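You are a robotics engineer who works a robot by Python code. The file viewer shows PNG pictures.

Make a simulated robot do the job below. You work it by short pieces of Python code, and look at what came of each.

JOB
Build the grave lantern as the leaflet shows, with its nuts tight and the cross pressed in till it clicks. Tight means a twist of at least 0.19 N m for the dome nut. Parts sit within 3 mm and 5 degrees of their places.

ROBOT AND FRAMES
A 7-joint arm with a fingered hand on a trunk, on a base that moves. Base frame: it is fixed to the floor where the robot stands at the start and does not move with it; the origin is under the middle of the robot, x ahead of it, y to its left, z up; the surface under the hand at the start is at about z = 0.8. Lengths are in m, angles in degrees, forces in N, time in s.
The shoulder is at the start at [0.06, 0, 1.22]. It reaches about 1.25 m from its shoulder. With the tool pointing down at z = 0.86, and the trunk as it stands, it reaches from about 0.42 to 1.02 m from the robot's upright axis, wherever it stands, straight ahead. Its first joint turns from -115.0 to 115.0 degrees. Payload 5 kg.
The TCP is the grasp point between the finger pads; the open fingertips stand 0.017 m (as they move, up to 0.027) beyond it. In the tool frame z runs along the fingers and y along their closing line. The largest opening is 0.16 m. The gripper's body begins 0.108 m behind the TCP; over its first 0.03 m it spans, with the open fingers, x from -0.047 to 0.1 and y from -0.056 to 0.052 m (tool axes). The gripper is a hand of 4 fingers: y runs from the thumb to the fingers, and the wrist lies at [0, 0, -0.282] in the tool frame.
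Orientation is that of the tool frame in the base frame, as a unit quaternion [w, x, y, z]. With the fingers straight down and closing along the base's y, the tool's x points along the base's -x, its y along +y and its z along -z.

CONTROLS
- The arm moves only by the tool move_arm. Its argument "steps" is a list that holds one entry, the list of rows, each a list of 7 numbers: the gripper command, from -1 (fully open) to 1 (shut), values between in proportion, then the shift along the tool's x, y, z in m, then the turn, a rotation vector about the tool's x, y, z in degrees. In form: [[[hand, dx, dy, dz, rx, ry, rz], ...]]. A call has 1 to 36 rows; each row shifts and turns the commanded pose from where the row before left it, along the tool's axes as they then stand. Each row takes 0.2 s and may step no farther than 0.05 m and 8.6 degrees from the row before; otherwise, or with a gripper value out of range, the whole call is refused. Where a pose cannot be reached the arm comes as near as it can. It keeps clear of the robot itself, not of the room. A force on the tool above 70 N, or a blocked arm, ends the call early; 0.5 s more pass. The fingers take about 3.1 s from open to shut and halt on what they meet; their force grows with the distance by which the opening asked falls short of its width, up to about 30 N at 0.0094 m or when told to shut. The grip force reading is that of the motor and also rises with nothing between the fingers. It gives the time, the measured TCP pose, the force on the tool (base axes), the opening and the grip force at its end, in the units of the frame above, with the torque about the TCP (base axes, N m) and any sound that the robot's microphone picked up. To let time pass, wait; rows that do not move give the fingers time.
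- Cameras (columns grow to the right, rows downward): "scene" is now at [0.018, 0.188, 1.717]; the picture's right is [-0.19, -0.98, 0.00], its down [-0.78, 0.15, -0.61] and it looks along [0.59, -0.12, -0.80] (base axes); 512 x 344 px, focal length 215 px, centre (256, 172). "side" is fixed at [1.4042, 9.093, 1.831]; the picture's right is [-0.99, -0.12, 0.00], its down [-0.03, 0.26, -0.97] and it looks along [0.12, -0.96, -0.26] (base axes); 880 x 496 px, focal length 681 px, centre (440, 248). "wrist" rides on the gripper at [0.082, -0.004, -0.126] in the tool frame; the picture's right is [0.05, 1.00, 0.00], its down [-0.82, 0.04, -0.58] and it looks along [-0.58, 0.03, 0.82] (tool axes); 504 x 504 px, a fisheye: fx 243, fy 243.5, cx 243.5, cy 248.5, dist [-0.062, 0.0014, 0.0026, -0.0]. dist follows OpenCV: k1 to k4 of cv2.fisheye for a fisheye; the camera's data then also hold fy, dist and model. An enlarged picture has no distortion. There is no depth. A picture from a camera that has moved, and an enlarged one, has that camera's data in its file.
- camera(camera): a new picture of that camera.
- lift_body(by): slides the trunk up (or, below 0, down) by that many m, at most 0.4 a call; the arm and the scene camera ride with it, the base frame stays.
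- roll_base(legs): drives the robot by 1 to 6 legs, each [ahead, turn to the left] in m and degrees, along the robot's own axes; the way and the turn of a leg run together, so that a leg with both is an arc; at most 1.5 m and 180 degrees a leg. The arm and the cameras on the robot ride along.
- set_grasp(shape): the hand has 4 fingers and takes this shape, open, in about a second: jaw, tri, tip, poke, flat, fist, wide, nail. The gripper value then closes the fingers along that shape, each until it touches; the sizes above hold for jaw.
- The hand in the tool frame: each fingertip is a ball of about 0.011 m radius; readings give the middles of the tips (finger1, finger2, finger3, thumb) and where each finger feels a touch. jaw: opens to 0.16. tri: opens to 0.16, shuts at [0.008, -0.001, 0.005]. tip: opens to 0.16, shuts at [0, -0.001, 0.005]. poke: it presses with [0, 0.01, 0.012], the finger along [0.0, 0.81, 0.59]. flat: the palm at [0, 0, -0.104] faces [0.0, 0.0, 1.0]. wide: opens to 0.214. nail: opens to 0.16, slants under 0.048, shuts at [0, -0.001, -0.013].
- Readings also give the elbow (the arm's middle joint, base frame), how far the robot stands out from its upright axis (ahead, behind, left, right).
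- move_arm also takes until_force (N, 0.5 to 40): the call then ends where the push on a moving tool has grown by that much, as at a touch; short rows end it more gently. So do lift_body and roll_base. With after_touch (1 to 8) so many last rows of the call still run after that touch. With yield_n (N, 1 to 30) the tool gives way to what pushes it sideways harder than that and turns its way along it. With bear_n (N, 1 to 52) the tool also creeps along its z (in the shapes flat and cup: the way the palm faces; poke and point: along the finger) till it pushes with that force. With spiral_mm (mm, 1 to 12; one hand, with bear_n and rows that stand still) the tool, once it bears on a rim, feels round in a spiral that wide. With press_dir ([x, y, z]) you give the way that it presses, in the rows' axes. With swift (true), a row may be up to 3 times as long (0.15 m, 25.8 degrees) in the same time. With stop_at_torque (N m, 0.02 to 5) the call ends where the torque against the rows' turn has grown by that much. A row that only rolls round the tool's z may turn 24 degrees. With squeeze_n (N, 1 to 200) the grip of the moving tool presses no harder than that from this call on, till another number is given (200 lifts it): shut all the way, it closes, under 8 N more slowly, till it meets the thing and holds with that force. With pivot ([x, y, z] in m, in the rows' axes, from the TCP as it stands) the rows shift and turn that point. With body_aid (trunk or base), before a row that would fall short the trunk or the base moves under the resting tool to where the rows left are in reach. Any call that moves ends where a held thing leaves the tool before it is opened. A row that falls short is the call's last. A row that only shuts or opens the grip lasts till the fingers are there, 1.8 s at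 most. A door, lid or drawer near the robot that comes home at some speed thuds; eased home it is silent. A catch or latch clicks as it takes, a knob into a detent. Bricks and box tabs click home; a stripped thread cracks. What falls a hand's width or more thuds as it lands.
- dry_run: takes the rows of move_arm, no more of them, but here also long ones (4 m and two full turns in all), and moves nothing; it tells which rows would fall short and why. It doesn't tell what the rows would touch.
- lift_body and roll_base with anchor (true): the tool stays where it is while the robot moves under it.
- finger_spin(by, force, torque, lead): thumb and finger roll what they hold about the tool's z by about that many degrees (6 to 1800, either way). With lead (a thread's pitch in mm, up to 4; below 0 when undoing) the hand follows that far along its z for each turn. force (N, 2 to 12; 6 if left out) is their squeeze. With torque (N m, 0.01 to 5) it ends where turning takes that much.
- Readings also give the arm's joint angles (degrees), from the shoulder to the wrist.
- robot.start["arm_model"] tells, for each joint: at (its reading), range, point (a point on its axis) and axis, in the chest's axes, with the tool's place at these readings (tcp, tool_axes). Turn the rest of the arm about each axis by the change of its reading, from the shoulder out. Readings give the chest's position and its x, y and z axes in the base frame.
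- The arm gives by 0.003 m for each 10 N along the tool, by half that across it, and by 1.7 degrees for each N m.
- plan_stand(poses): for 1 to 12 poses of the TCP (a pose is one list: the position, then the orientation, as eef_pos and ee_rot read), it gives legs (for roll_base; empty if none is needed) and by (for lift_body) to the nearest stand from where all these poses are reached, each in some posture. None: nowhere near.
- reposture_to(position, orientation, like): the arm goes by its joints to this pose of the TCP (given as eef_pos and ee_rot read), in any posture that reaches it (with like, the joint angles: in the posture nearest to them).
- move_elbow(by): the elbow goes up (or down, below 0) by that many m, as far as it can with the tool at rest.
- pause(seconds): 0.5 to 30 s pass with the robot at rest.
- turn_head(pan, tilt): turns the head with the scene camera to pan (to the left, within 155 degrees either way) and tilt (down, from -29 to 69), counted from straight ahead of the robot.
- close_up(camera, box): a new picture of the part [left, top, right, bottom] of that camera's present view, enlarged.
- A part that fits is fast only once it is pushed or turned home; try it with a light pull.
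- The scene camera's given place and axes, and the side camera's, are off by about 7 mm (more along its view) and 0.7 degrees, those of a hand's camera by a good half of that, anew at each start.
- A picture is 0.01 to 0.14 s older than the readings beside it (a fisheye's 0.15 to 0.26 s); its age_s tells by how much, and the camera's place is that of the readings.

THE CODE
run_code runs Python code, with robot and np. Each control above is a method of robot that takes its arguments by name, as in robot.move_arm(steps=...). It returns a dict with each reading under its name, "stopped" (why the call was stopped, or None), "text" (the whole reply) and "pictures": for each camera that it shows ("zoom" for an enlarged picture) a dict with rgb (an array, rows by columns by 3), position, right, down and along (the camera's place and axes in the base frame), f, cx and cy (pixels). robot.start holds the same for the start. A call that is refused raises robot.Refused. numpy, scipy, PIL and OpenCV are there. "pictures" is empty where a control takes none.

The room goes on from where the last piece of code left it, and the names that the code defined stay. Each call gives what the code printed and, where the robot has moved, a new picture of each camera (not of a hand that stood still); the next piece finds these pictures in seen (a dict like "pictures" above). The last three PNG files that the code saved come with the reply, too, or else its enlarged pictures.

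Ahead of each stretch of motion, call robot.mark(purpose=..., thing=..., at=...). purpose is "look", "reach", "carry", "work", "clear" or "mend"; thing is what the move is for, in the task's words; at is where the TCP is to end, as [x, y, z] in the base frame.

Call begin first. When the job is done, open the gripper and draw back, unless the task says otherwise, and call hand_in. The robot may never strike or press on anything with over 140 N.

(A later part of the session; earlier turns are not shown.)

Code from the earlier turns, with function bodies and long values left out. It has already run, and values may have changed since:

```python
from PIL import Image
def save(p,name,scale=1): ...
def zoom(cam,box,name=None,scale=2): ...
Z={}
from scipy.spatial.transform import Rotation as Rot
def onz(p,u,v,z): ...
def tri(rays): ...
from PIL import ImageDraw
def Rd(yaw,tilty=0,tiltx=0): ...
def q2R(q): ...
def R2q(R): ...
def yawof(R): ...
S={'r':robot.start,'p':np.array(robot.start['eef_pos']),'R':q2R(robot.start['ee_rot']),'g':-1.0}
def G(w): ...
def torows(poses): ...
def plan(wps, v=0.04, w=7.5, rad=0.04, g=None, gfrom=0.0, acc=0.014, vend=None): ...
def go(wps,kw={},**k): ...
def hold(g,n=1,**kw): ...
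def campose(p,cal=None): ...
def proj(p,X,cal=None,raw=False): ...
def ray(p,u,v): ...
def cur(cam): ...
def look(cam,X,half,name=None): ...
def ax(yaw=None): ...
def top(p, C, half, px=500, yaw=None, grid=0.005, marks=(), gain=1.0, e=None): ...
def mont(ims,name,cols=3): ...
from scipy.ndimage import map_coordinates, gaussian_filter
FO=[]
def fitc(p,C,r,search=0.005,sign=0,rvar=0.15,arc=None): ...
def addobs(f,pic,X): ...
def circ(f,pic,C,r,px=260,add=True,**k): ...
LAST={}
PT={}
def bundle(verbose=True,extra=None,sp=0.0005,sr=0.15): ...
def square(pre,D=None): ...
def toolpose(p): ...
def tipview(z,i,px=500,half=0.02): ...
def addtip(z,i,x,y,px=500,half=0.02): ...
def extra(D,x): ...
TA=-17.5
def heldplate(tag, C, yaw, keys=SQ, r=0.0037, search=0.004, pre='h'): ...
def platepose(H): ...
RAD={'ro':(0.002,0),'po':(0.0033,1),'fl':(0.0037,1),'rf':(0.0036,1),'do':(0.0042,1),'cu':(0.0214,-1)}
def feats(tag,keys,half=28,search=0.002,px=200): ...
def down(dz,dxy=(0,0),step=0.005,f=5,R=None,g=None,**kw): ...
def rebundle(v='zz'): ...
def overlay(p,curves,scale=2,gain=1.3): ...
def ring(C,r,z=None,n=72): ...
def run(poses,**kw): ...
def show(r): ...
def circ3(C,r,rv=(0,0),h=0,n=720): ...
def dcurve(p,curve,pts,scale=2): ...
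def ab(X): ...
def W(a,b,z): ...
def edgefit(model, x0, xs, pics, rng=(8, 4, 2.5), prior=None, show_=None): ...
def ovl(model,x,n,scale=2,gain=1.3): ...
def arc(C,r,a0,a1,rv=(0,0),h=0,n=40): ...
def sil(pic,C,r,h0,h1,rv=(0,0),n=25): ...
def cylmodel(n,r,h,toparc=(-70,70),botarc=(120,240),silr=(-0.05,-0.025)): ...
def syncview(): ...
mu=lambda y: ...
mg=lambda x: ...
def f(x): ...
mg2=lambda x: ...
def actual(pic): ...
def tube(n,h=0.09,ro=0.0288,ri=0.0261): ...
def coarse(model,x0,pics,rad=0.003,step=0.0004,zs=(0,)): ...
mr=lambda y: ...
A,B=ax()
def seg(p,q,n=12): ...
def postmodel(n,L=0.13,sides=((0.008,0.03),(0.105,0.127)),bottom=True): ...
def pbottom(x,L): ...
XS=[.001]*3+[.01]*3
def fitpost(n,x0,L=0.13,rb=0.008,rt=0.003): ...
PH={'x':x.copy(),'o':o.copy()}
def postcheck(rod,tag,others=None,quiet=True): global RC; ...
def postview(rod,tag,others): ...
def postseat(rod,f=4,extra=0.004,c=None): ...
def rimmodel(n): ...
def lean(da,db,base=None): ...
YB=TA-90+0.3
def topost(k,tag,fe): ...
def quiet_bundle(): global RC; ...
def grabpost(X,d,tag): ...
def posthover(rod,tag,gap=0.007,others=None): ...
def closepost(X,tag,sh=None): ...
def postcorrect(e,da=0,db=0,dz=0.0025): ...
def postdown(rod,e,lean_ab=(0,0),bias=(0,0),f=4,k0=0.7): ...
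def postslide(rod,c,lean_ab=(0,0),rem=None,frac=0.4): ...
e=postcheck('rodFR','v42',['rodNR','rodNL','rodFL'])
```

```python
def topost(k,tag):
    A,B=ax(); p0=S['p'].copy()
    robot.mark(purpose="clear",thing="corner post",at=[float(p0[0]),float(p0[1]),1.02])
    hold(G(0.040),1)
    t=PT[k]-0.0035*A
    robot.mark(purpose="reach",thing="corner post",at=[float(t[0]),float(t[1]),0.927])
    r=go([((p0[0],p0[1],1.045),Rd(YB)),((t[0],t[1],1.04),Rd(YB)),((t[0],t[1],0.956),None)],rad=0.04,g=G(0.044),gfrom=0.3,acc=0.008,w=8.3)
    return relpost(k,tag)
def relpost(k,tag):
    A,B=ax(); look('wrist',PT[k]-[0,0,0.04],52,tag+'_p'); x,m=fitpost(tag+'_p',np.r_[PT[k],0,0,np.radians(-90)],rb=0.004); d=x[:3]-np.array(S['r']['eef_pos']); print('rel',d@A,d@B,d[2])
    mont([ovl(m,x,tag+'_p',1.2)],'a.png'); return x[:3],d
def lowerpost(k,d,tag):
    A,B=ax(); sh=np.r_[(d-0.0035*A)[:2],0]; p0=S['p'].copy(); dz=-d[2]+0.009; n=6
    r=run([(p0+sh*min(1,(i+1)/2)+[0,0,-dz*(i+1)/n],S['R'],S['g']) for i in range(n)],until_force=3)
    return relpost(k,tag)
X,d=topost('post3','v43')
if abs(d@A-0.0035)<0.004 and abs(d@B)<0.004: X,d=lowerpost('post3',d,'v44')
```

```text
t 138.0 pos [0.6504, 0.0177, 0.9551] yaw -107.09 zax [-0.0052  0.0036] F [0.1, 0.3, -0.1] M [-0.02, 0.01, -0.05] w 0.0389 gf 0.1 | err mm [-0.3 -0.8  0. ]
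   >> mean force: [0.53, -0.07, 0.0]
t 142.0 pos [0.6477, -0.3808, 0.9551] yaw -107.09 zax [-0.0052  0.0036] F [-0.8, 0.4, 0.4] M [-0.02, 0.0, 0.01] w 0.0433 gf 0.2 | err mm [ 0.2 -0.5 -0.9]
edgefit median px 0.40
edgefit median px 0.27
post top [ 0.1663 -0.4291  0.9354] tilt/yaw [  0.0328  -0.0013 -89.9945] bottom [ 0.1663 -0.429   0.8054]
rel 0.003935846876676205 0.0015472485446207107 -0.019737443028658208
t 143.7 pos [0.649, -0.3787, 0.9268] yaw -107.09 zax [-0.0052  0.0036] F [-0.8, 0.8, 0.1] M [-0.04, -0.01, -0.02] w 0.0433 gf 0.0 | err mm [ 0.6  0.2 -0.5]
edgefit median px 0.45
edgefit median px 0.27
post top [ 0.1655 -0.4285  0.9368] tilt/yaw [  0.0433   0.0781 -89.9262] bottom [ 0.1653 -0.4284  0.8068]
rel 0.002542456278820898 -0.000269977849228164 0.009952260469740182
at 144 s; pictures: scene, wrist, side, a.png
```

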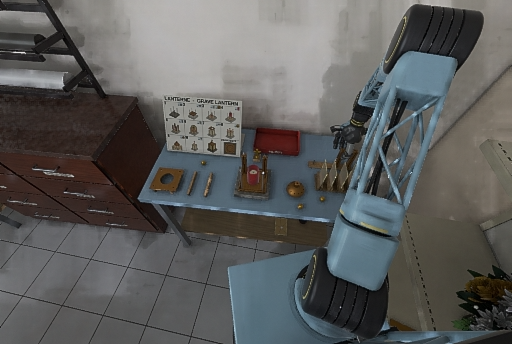

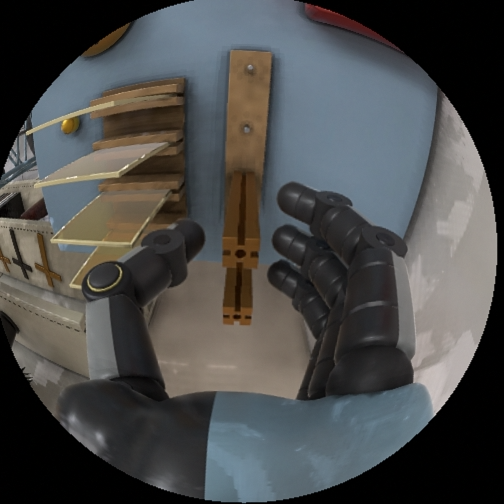

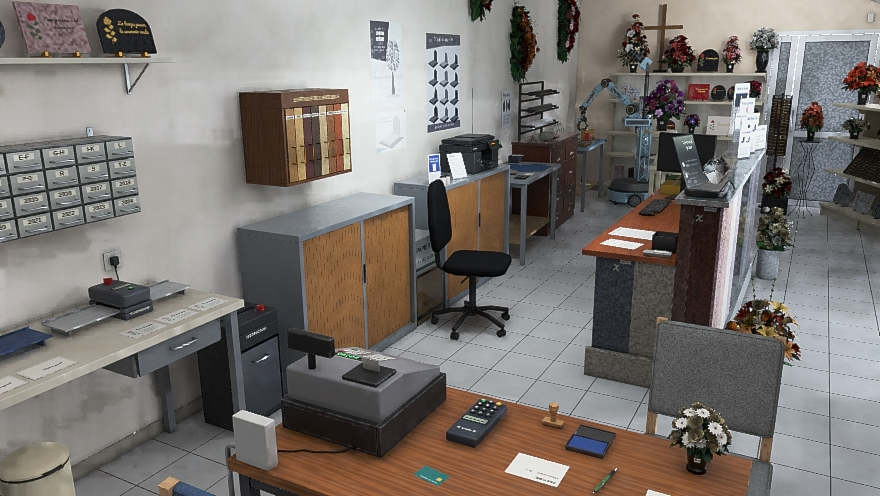

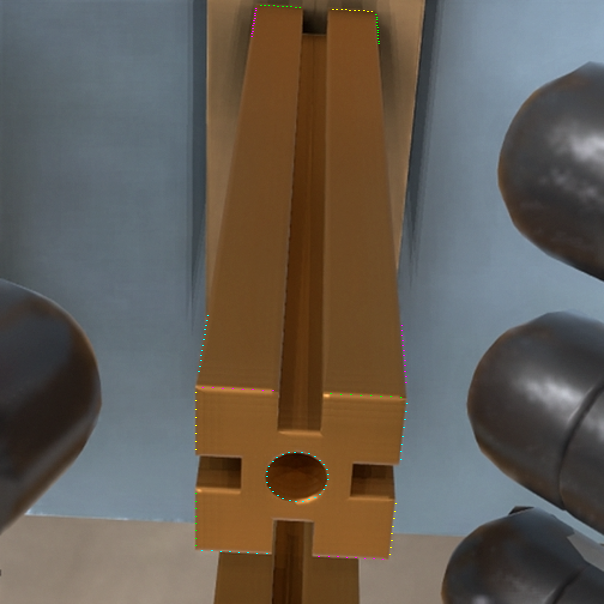

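```python
for i,b in enumerate((-0.336,-0.38,-0.43,-0.475)): look('wrist',W(0.055,b,0.90),75,'v44_pane%d'%(i+1))
def closepost(X,tag):
    hold(G(0.005),1,squeeze_n=14)
    r=S['r']; o=np.array(r['eef_pos']); A,B=ax()
    x=np.r_[o+0.0038*A+[0,0,X[2]-o[2]-0.001],0,np.radians(1.5),np.radians(-90)]; PH['x']=x; PH['o']=o
    return r['gripper_force']>6
if closepost(X,'v44b'):
    e=posthover('rodNL','v45',gap=0.009,others=['rodNR','rodFL','rodFR','rfNR','rfFR'])
```

```text
t 145.2 pos [0.6493, -0.379, 0.9267] yaw -107.15 zax [-0.0024  0.0032] F [1.2, 0.2, -0.4] M [-0.02, -0.07, -0.01] w 0.0151 gf 14.0 | err mm [ 0.9 -0.1 -0.6]
   >> mean force: [0.17, 0.0, 0.12]
   >> touch: [-, [-0.0001, 0.0148, 0.007], -, [-0.0002, -0.0069, 0.0026]]
t 151.0 pos [0.5907, 0.1399, 1.1121] yaw -107.15 zax [-0.0052  0.0036] F [-0.3, 1.0, -1.8] M [0.02, 0.0, -0.04] w 0.0095 gf 14.4 | err mm [ 1.4 -1.6  0.6]
   >> touch: [-, [0.0003, 0.0146, 0.0067], -, [0.0, -0.0077, 0.0047]]
rodNR    v45_rodNR    [0.5615 0.0422 0.9816] r 1.84
rodFL    v45_rodFL    [0.6863 0.1105 0.9816] r 2.01
rodFR    v45_rodFR    [0.6577 0.0144 0.9816] r 1.87
rfNR     v45_rfNR     [0.6604 0.474  0.8249] r 3.28
rfFR     v45_rfFR     [0.7558 0.4439 0.8249] r 3.28
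rms mm 0.25 [(('rodNR', 'v45_rodNR'), np.float64(2.05)), (('rodFL', 'v45_rodFL'), np.float64(1.12)), (('rfNR', 'v45_rfNR'), np.float64(0.6))]
('wrist', 151.0) [-0.26  0.65 -1.48] [-0.06  0.34 -0.09]
edgefit median px 0.29
edgefit median px 0.34
post top [-0.0462  0.0477  1.1222] tilt/yaw [  0.3157  -1.798  -89.3012] bottom [-0.0422  0.0485  0.9923]
foot - rod tip mm: a 7.88 b -1.45 z 10.53
at 151 s; pictures: scene, wrist, side, b.png, a.png
```

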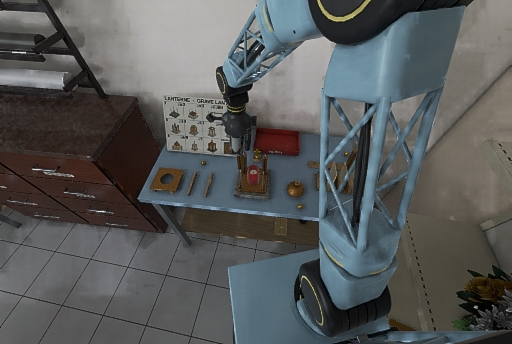

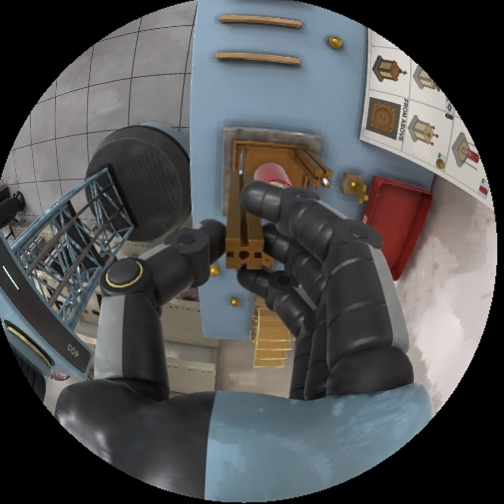

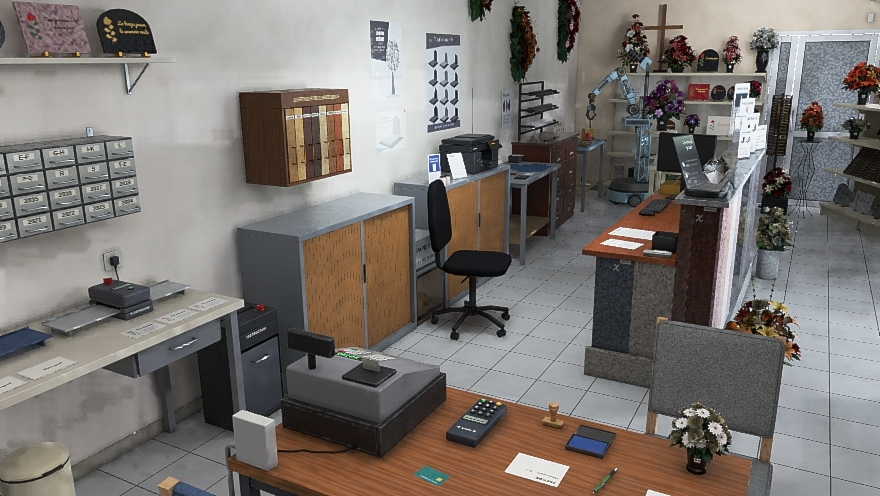

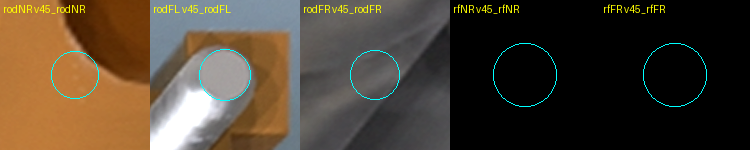

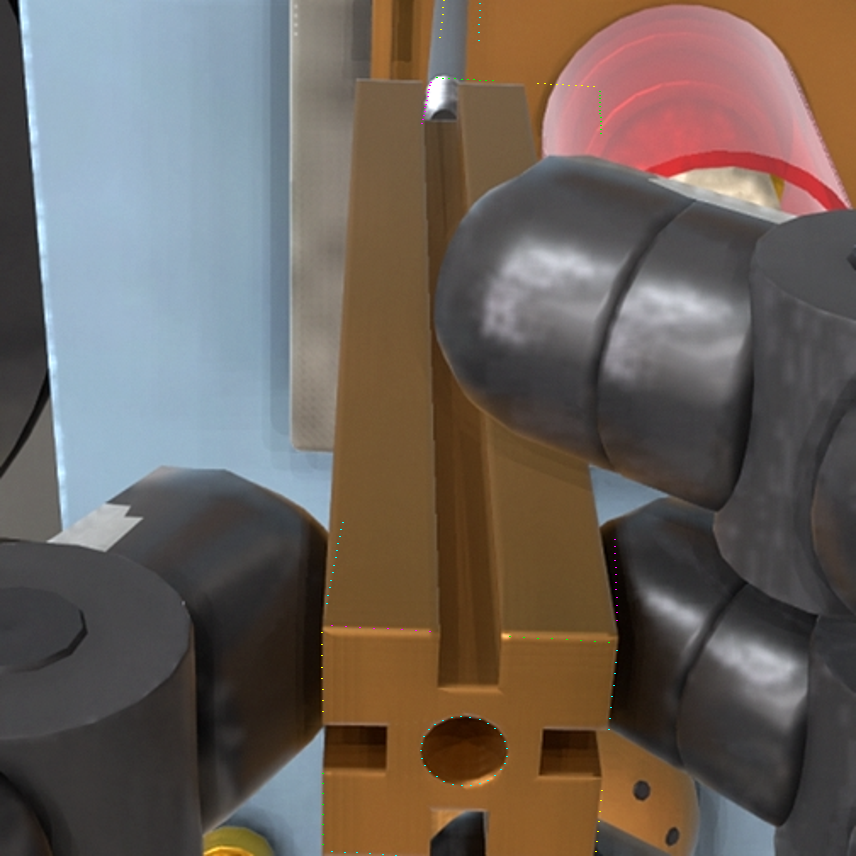

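```python
FO[:]=[o for o in FO if not(o[1].startswith('v45_') and o[0]!='rodFL')]
_G={}
def grad(n,s=1.3):
    k=(n,id(Z[n]),s)
    if k not in _G:
        im=gaussian_filter(np.sqrt(np.asarray(Z[n]['rgb']).astype(float)),(s,s,0)); _G.clear(); _G[k]=np.gradient(im,axis=(0,1))
    return _G[k]
def score(cs):
    t=0
    for n,c in cs:
        uv=proj(Z[n],c); d=np.gradient(uv,axis=0); d/=np.linalg.norm(d,axis=1)[:,None]+1e-9; gy,gx=grad(n); q=[uv[:,1]-.5,uv[:,0]-.5]
        t+=np.sqrt(np.sqrt(sum((-map_coordinates(gx[...,k],q,order=1)*d[:,1]+map_coordinates(gy[...,k],q,order=1)*d[:,0])**2 for k in range(3)))).sum()
    return t
def postlong(n,L=0.13):
    def m(x):
        A,B=ax(); M=(Rot.from_rotvec(x[3]*A+x[4]*B)*Rot.from_euler('z',TA+np.degrees(x[5]),degrees=True)).as_matrix(); T=lambda c:(n,x[:3]+c@M.T); h=0.011; g=0.0023
        return [T(seg([-h,-h,-0.02],[-h,-h,-0.128],40)),T(seg([-h,-g,-0.095],[-h,-g,-0.128],12)),T(seg([-h,h,-0.112],[-h,h,-0.128],8)),T(seg([-h,-g-.0007,-L],[-h,-h+.0007,-L],14)),T(seg([-h,g+.0007,-L],[-h,h-.0007,-L],14))]
    return m
def fitpost(n,x0,L=0.13,rb=0.008,rt=0.003):
    A,B=ax(); x=np.array(x0,float)
    mt=postmodel(n,sides=(),bottom=False); x[:3]+=coarse(mt,x,[n],rad=rt,zs=(-0.002,-0.001,0,0.001,0.002))
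    t=x[3:5].copy(); y=edgefit(lambda y:mt(np.r_[y[:3],t,y[3]]),np.r_[x[:3],x[5]],[.001]*3+[.01],[n],rng=(6,3)); x[:3]=y[:3]; x[5]=y[3]
    ml=postlong(n); g=np.arange(-rb,rb+1e-9,0.0005)/L
    best=max(((score(ml(x+np.r_[0,0,0,u,v,0])),u,v) for u in g for v in g)); x[3]+=best[1]; x[4]+=best[2]
    m=lambda x:mt(x)+ml(x)
    x=edgefit(m,x,XS,[n],rng=(4,2.5))
    print('post top',ab(x[:3]),'tilt/yaw',np.degrees(x[3:]),'bottom',ab(pbottom(x,L)))
    return x,m
PH['x'][3:5]=[0,np.radians(2)]
e=postcheck('rodNL','v45',['rodFL'])
def scenecheck(tag,X,curves,name='c.png',half=0.03):
    z=look('scene',X,28,tag+'_s'); syncview(); c=proj(z,X)*6
    overlay(z,curves,6).crop((int(c[0]-300),int(c[1]-300),int(c[0]+300),int(c[1]+300))).save(name)
scenecheck('v45',PT['rodNL'],[c for n,c in postmodel('x',sides=((0.1,0.13),))(np.r_[PH['x'][:5],0])]+[ring(PT['rodNL'],0.002,n=12)]+[c for n,c in sil('s_pl',PT['rodNL'],0.003,-0.04,-0.002)])
```

```text
rodFL    v45_rodFL    [0.6861 0.1105 0.9817] r 2.00
rms mm 0.11 [(('rfFL', 's_plates'), np.float64(0.28)), (('post4', 's_racks'), np.float64(0.28)), (('flNR', 's_plates'), np.float64(0.26))]
('wrist', 151.0) [-0.18  0.11 -0.09] [ 0.11  0.16 -0.04]
edgefit median px 0.35
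edgefit median px 0.15
post top [-0.0455  0.0476  1.1231] tilt/yaw [  0.3512   2.4115 -89.5752] bottom [-0.0509  0.0484  0.9933]
foot - rod tip mm: a -0.90 b -1.56 z 11.64
at 151 s; pictures: b.png, a.png, c.png
```

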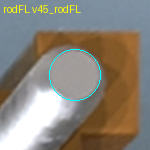

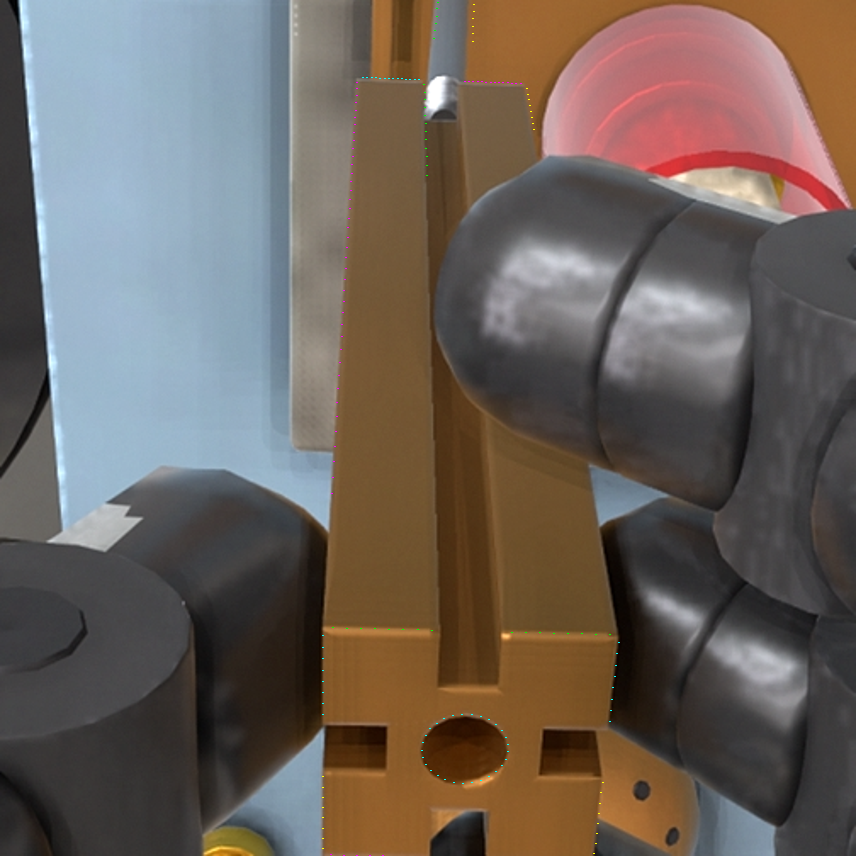

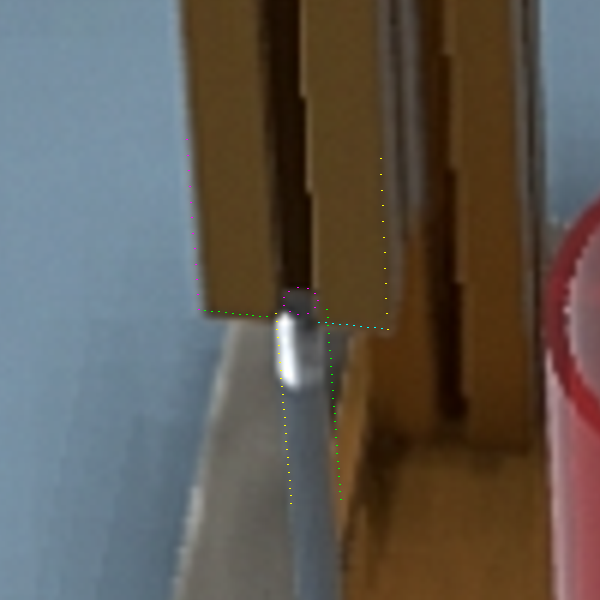

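```python
def rodfit(tag,rod,h=(-0.035,-0.014)):
    n=tag+'_p'; Aa,Bb=ax(TA+np.degrees(PH['x'][5]))
    m=lambda y:sil(n,PT[rod]+y[0]*Bb,0.003,*h)
    g=np.arange(-0.003,0.003,0.0002); y0=g[np.argmax([score(m([v])) for v in g])]
    y=edgefit(m,[y0],0.001,[n],rng=(3,2)); print('rod seen off its prediction, along tool y: %.2f mm'%(y[0]*1000)); return y[0]*Bb
print(rodfit('v45','rodNL'))
postcorrect(np.array([*(0.0001*A-0.002*B)[:2],0]),0,-1.2,dz=0.006)
e=postcheck('rodNL','v46',['rodFL']); dr=rodfit('v46','rodNL'); print((e-dr)@A,(e-dr)@B)
scenecheck('v46',PT['rodNL'],[c for n,c in postmodel('x',sides=((0.1,0.13),))(np.r_[PH['x'][:5],0])]+[ring(PT['rodNL'],0.002,n=12)]+[c for n,c in sil('s_pl',PT['rodNL'],0.003,-0.04,-0.002)])
```

```text
edgefit median px 0.33
rod seen off its prediction, along tool y: -0.50 mm
[-0.0005  0.0001 -0.    ]
t 151.9 pos [0.5882, 0.1432, 1.1067] yaw -107.09 zax [ 0.02   -0.0001] F [-0.1, -0.6, -0.9] M [0.01, -0.04, 0.01] w 0.0095 gf 14.5 | err mm [ 0.8 -1.   1.2]
   >> touch: [-, [-0.0002, 0.0143, 0.0067], -, [0.0004, -0.008, 0.0046]]
rodFL    v46_rodFL    [0.6855 0.1112 0.9816] r 2.00
rms mm 0.10 [(('rfFL', 's_plates'), np.float64(0.28)), (('post4', 's_racks'), np.float64(0.28)), (('flNR', 's_plates'), np.float64(0.26))]
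('wrist', 151.9) [-0.07  0.01 -0.03] [ 0.01  0.06 -0.02]
edgefit median px 0.58
edgefit median px 0.36
post top [-0.0478  0.05    1.1178] tilt/yaw [  0.272    0.6838 -89.6087] bottom [-0.0494  0.0507  0.9878]
foot - rod tip mm: a 0.64 b 0.69 z 6.15
edgefit median px 0.08
rod seen off its prediction, along tool y: 1.66 mm
-0.0010254462373348373 0.0006739563504095842
at 152 s; pictures: scene, wrist, side, b.png, a.png, c.png
```

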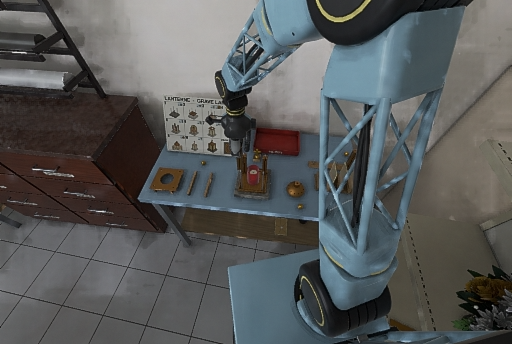

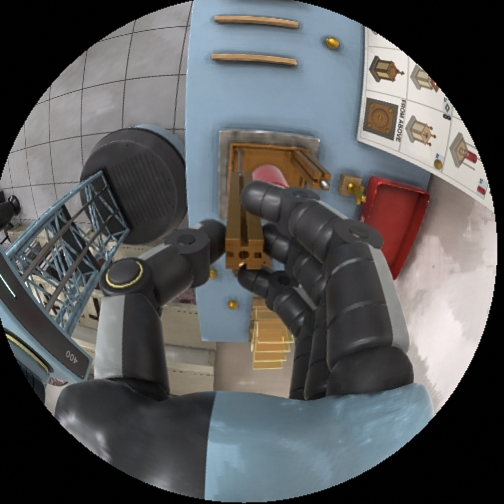

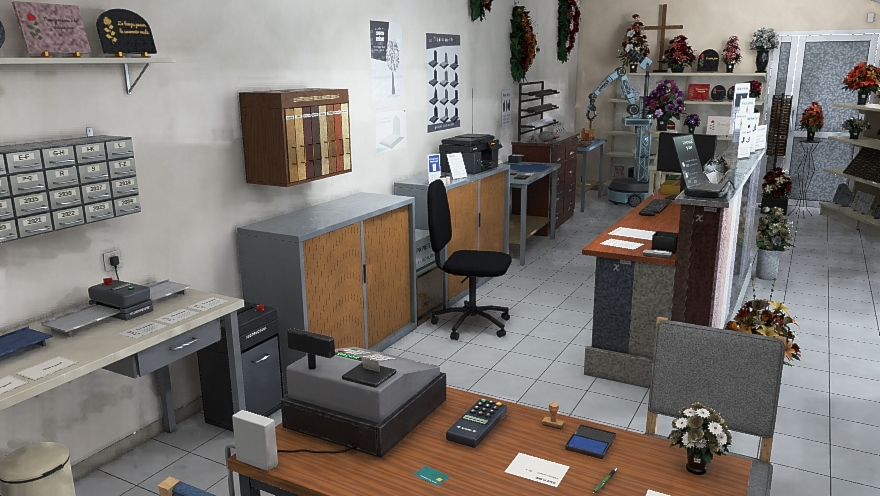

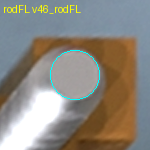

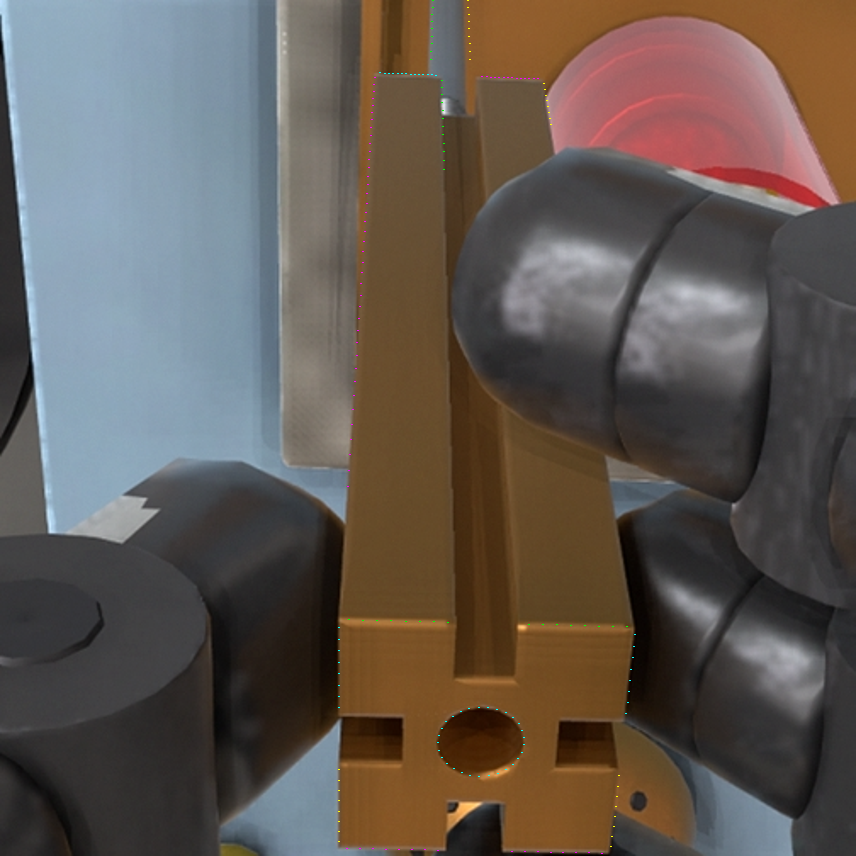

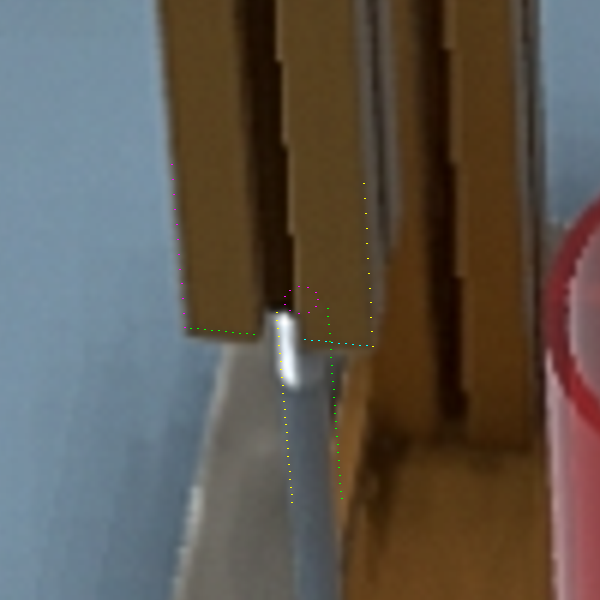

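```python
def postthread(rod,ea,eb,gap,lean_ab,bias=(0,0)):
    A,B=ax(); p0=S['p'].copy(); c0=-(ea*A+eb*B); top_off=np.r_[(PH['x'][:3]-pbottom(PH['x'],0.13))[:2],0]
    ds=[gap*0.4,gap-0.001,gap+0.001,gap+0.003,gap+0.006,gap+0.010,gap+0.014]
    r=run([(p0+c0+[0,0,-d],S['R'],S['g']) for d in ds],until_force=2.5)
    if r['stopped']: return r
    rem=PT[rod][2]-0.014-0.833
    return postslide(rod,-top_off+bias[0]*A+bias[1]*B,lean_ab,rem=rem)
r=postthread('rodNL',0.0009,0.0002,0.0055,(-2.0,0),bias=(0.0005,-0.0005))
PH['x'][3:5]=0
e=postcheck('rodNL','v47',['rodFL'])
```

```text
t 153.7 pos [0.5881, 0.1433, 1.0867] yaw -107.09 zax [ 0.02   -0.0001] F [0.5, 0.6, -0.7] M [0.02, 0.02, 0.0] w 0.0095 gf 13.9 | err mm [ 1.6 -1.   0.7]
   >> touch: [-, [0.0007, 0.0145, 0.0064], -, [0.0003, -0.0075, 0.0048]]
t 156.5 pos [0.5868, 0.1436, 0.9647] yaw -107.07 zax [ 0.0085 -0.0385] F [-0.5, -2.1, -1.6] M [0.02, 0.01, -0.04] w 0.0097 gf 14.5 | err mm [ 1.3 -1.1  0.3]
   >> touch: [-, [0.0005, 0.0142, 0.007], -, [-0.0003, -0.0086, 0.0049]]
t 157.8 pos [0.5866, 0.1437, 0.9596] yaw -107.07 zax [ 0.0101 -0.0373] F [-0.1, -1.5, 0.4] M [0.0, 0.05, 0.03] w 0.0098 gf 14.2 | err mm [ 1.1 -1.   0. ]
   >> touch: [-, [-0.0003, 0.0141, 0.0074], -, [-0.0002, -0.0087, 0.0053]]
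   >> stopped in row 4: the force on the tool changed by as much as was asked; the commanded pose now lies on the row's line, as far along as the tool got
rodFL    v47_rodFL    [0.6873 0.1137 0.9816] r 1.70
rms mm 0.11 [(('post4', 's_racks'), np.float64(0.29)), (('rfFL', 's_plates'), np.float64(0.28)), (('flNR', 's_plates'), np.float64(0.27))]
('wrist', 157.8) [-0.85 -0.61  0.13] [-0.22  0.18 -0.48]
edgefit median px 0.48
edgefit median px 0.26
post top [-0.0503  0.0497  0.9706] tilt/yaw [  1.3091   0.128  -90.2218] bottom [-0.0506  0.0527  0.8406]
foot - rod tip mm: a -0.58 b 2.67 z -140.75
at 158 s; pictures: scene, wrist, side, b.png, a.png
```

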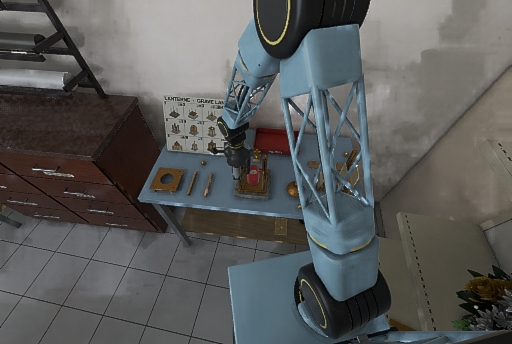

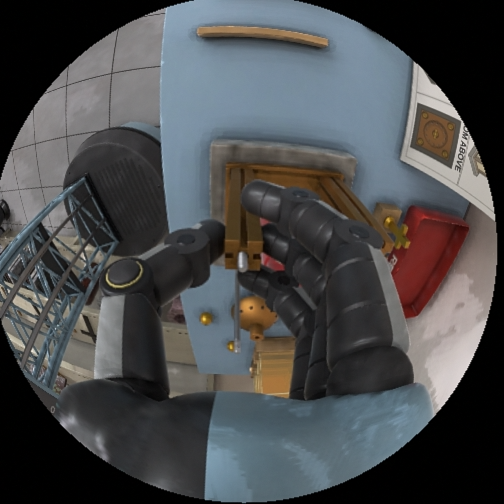

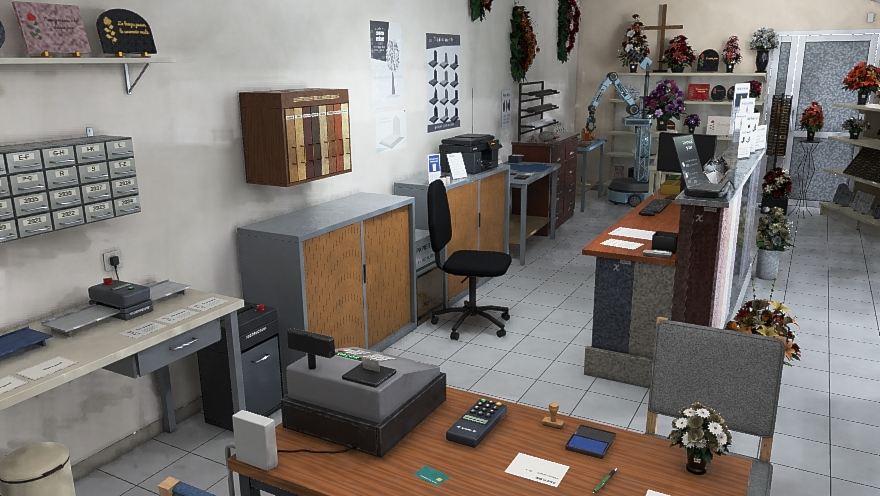

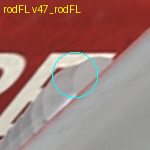

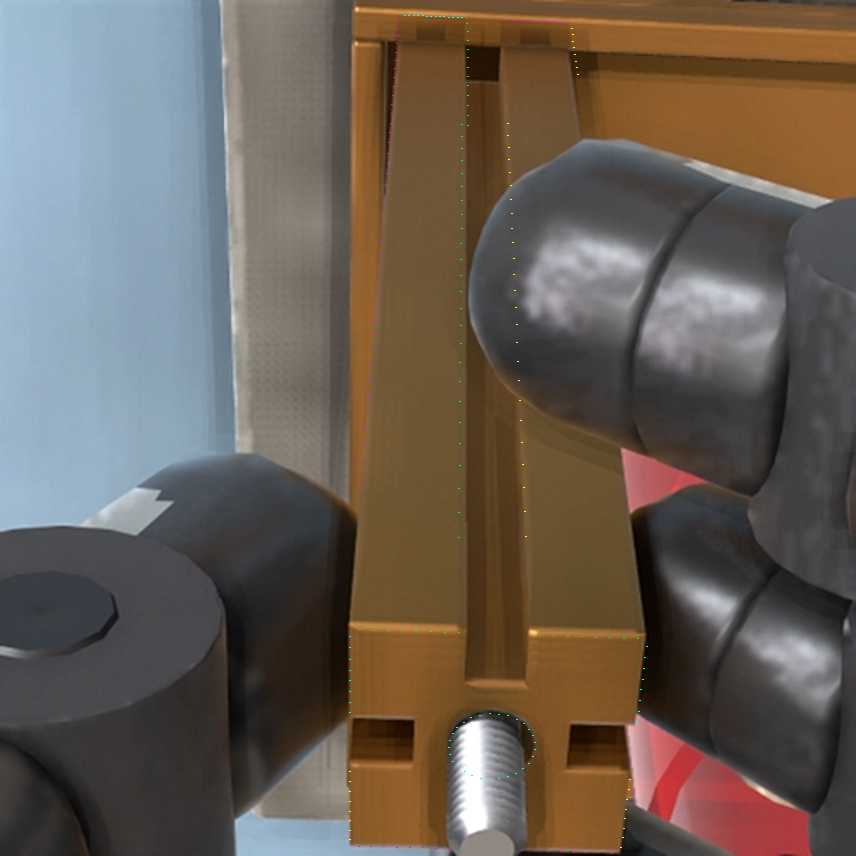

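```python
FO[:]=[o for o in FO if not o[1].startswith('v47_')]
for n in list(Z):
    if n.startswith('v47_'): Z[n].pop('dp',None); Z[n].pop('dr',None)
p0=S['p'].copy(); R1=lean(-1.5,0,S['R']); sh=-0.0022*B-0.0005*A
ps=[(p0+sh*0.5+[0,0,0.003],S['R'],S['g']),(p0+sh+[0,0,0.004],R1,S['g'])]
ps+=[(p0+sh+[0,0,-dz],R1,S['g']) for dz in (-0.003,-0.001,0.001,0.003,0.005,0.007,0.009,0.011)]
r=run(ps,until_force=5)
PH['x'][3:5]=0
e=postcheck('rodNL','v48',['rodNL','rodNR'])
```

```text
t 160.4 pos [0.587, 0.1424, 0.9528] yaw -106.89 zax [ 0.0052 -0.0608] F [0.5, 2.2, 0.1] M [0.03, 0.02, -0.01] w 0.0099 gf 14.6 | err mm [ 2.6 -0.4  0. ]
   >> touch: [-, [0.0001, 0.0135, 0.0063], -, [0.0003, -0.0079, 0.0044]]
   >> stopped in row 10: the force on the tool changed by as much as was asked; the commanded pose now lies on the row's line, as far along as the tool got
rodNL    v48_rodNL    [0.5885 0.1405 0.9814] r 1.99
rodNR    v48_rodNR    [0.5581 0.0486 0.9814] r 1.70
rms mm 0.11 [(('post4', 's_racks'), np.float64(0.26)), (('rfFL', 's_plates'), np.float64(0.26)), (('flNR', 's_plates'), np.float64(0.26))]
('wrist', 160.4) [ 0.37  1.22 -0.01] [-0.36  0.07  0.57]
edgefit median px 0.20
edgefit median px 0.23
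post top [-0.0497  0.051   0.9654] tilt/yaw [ -1.0236   0.0236 -89.2023] bottom [-0.0498  0.0486  0.8354]
foot - rod tip mm: a 0.21 b -1.27 z -146.41
at 160 s; pictures: scene, wrist, side, b.png, a.png
```

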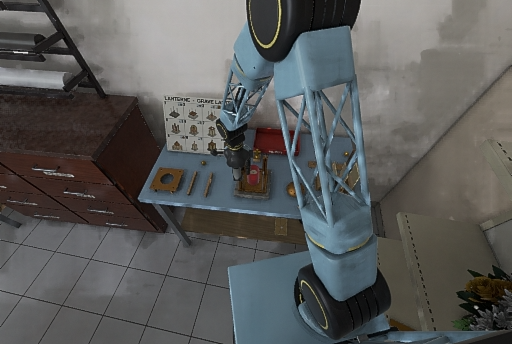

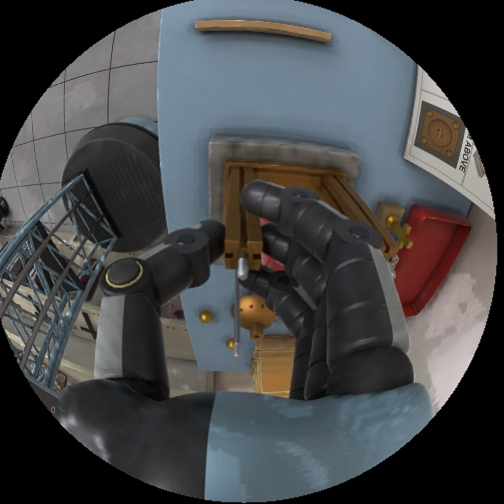

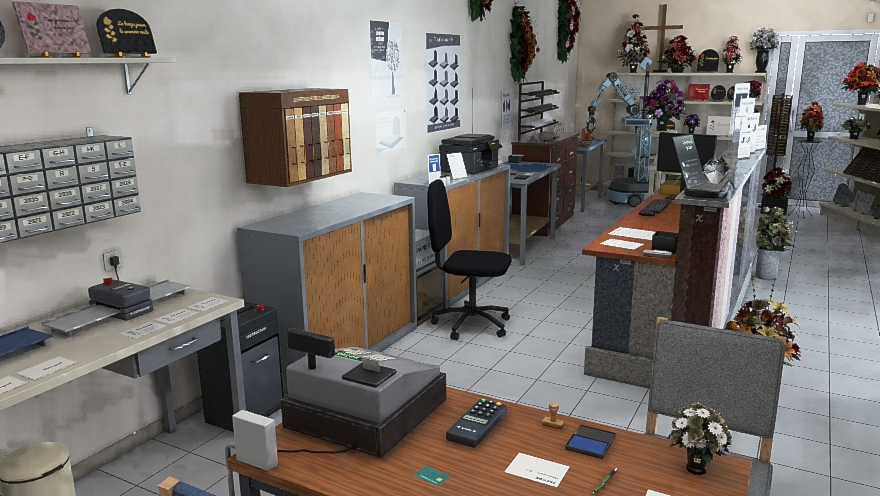

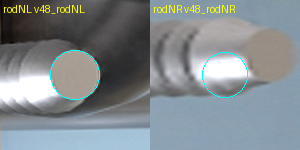

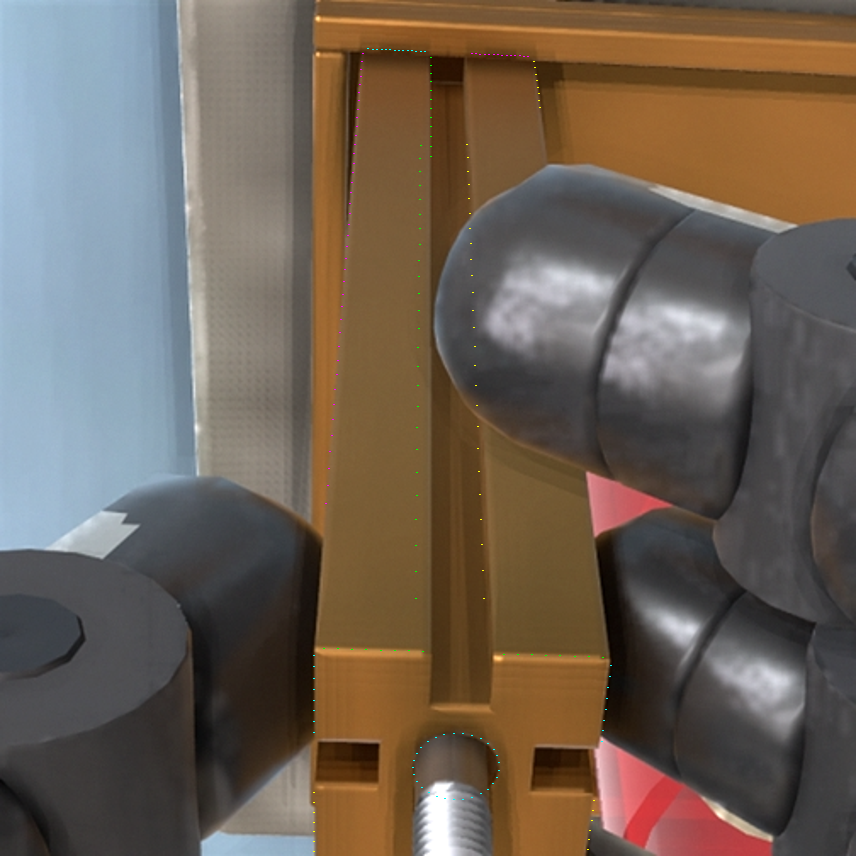

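```python
FO[:]=[o for o in FO if o[:2]!=('rodNR','v48_rodNR')]
def feats(tag,keys,half=28,search=0.002,px=200):
    ims=[]
    for k in keys:
        rr,sg=RAD[k[:2]]
        c=proj(cur('wrist'),PT[k])
        if np.hypot(c[0]-243.5,c[1]-248.5)>235: continue
        look('wrist',PT[k],half,tag+'_'+k); X,q=fitc(Z[tag+'_'+k],PT[k],rr,search=search,sign=sg)
        ok=abs(q/rr-1)<0.06
        if ok: addobs(k,tag+'_'+k,X); LAST[k]=X
        else: FO[:]=[o for o in FO if o[:2]!=(k,tag+'_'+k)]
        im=top(Z[tag+'_'+k],X,rr*1.5+0.003,px,grid=0,marks=[(X,q)],gain=1.4); ImageDraw.Draw(im).text((3,3),k+(' ok' if ok else ' REJECTED'),fill=(255,255,0)); ims.append(im)
    return ims or [Image.new('RGB',(10,10))]
quiet_bundle()
X,d=topost('post4','v49')
if abs(d@A-0.0035)<0.004 and abs(d@B)<0.004: X,d=lowerpost('post4',d,'v50')
```

```text
wrist mm [ 4.7277 -4.1427 -3.5789] deg [-0.1447 -0.55    0.0451] sd [0.2729 0.3672 0.5162] [0.0744 0.0647 0.0627]
rms mm 0.10 [(('rfFL', 's_plates'), np.float64(0.28)), (('post4', 's_racks'), np.float64(0.27)), (('flNR', 's_plates'), np.float64(0.26))]
('wrist', 160.4) [ 0.48  0.07 -0.18] [ 0.07 -0.13  0.11]
t 162.2 pos [0.5863, 0.1412, 0.9523] yaw -106.89 zax [ 0.0052 -0.0608] F [0.1, -0.5, -0.4] M [0.01, 0.01, 0.0] w 0.0397 gf 0.1 | err mm [ 1.9 -1.6 -0.5]
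   >> mean force: [-0.01, 0.52, 0.58]
t 167.1 pos [0.6307, -0.4384, 0.9528] yaw -107.24 zax [-0.0047  0.0064] F [0.0, -0.9, -0.4] M [0.01, -0.01, 0.04] w 0.0432 gf 0.0 | err mm [ 1.3 -1.  -3.2]
edgefit median px 0.18
edgefit median px 0.13
post top [ 0.166  -0.4897  0.9348] tilt/yaw [ -0.3344   0.0006 -89.8362] bottom [ 0.166  -0.4905  0.8048]
rel 0.002486306631627337 0.000924709936613819 -0.017974471997093677
t 168.9 pos [0.6287, -0.436, 0.9251] yaw -107.24 zax [-0.0047  0.0064] F [0.4, -0.7, -0.3] M [0.0, 0.0, 0.0] w 0.0432 gf 0.0 | err mm [-0.1  0.2 -3.9]
edgefit median px 0.19
edgefit median px 0.14
post top [ 0.165  -0.489   0.9377] tilt/yaw [ -0.025    0.0088 -90.0161] bottom [ 0.165  -0.4891  0.8077]
rel 0.004102703581058472 -7.884608830751372e-05 0.012639074867288103
at 169 s; pictures: scene, wrist, side, a.png
```

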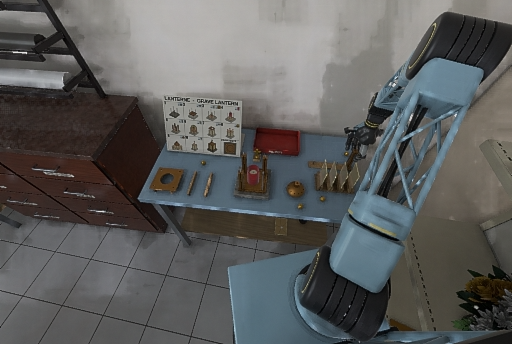

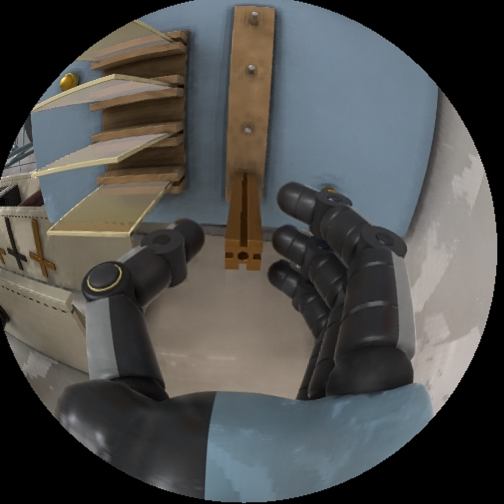

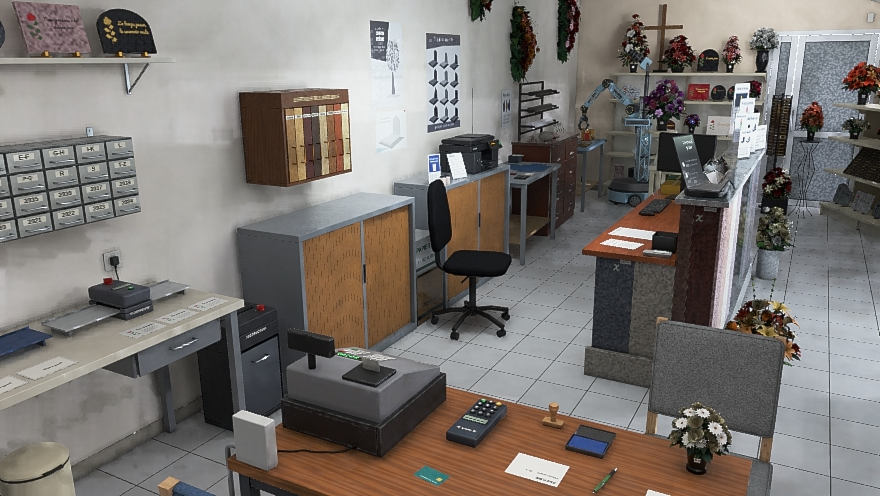

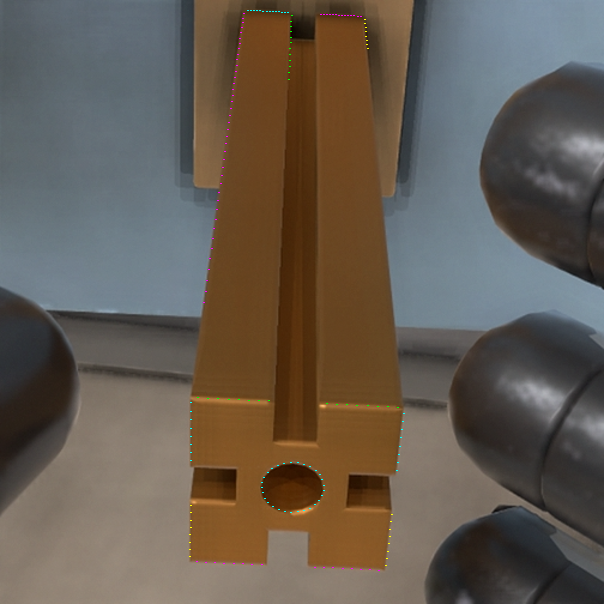

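```python
def resync(k=0.75):
    r=S['r']; S['p']=S['p']+k*(np.array(r['eef_pos'])-S['p']); S['R']=Rot.from_rotvec(k*(q2R(r['ee_rot'])*S['R'].inv()).as_rotvec())*S['R']
look('wrist',W(0.055,-0.475,0.90),75,'v50_pane4'); look('wrist',W(0.055,-0.43,0.90),75,'v50_pane3')
resync()
def posthover(rod,tag,gap=0.007,others=None,Rn=None):
    Rn=Rn or S['R']; dR=Rn*S['R'].inv()
    boff=dR.apply(pbottom(PH['x'],0.13)-PH['o']); t=PT[rod]+[0,0,gap]-boff
    A,B=ax(); rv=dR.as_rotvec(); PH['x'][3]+=rv@A; PH['x'][4]+=rv@B
    robot.mark(purpose="carry",thing="corner post",at=[float(t[0]),float(t[1]),0.955])
    p0=S['p'].copy()
    ps=[(p0+[0,0,dz],S['R'],S['g']) for dz in (0.003,0.009,0.018,0.030,0.045)]
    S['p']=ps[-1][0]; ps+=plan([((p0[0],p0[1],1.15),None),((t[0],t[1],1.15),Rn),(t,None)],rad=0.06,v=0.04,acc=0.010); S['p']=p0
    r=run(ps)
    return postcheck(rod,tag,others)
if closepost(X,'v50b'):
    PH['x'][4]=np.radians(2.2)
    e=posthover('rodNR','v51',gap=0.008,others=['rodNL','rodFL','rodFR'],Rn=lean(0,-1.2,Rd(YB)))
    scenecheck('v51',PT['rodNR'],[c for n,c in postmodel('x',sides=((0.1,0.13),))(np.r_[PH['x'][:5],0])]+[ring(PT['rodNR'],0.002,n=12)]+[c for n,c in sil('s_pl',PT['rodNR'],0.003,-0.04,-0.002)])
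```

```text
t 170.1 pos [0.6289, -0.4361, 0.9246] yaw -107.25 zax [-0.0019  0.006 ] F [1.2, -0.4, 0.0] M [0.01, -0.06, 0.0] w 0.0161 gf 14.3 | err mm [ 0.2 -0.  -1.5]
   >> mean force: [0.28, -0.39, 0.23]
   >> touch: [-, [0.0005, 0.0137, 0.0066], -, [-0.0004, -0.0081, 0.0034]]
t 175.5 pos [0.5592, 0.0463, 1.1071] yaw -107.40 zax [ 0.0187 -0.0086] F [-0.4, -0.5, -1.4] M [-0.03, 0.0, 0.01] w 0.0116 gf 14.8 | err mm [ 1.3 -0.6 -0.4]
   >> touch: [-, [0.0005, 0.014, 0.0074], -, [0.0005, -0.0079, 0.0039]]
rms mm 0.11 [(('rfFL', 's_plates'), np.float64(0.28)), (('post4', 's_racks'), np.float64(0.28)), (('flNR', 's_plates'), np.float64(0.26))]
('wrist', 175.5) [-0.01 -0.04  1.2 ] [-0.2  -0.22 -0.06]
edgefit median px 0.36
edgefit median px 0.12
post top [-0.0471 -0.0501  1.1208] tilt/yaw [ -0.1133  -1.353  -90.019 ] bottom [-0.0441 -0.0504  0.9908]
foot - rod tip mm: a 5.90 b -0.31 z 9.20
at 175 s; pictures: scene, wrist, side, b.png, a.png, c.png
```

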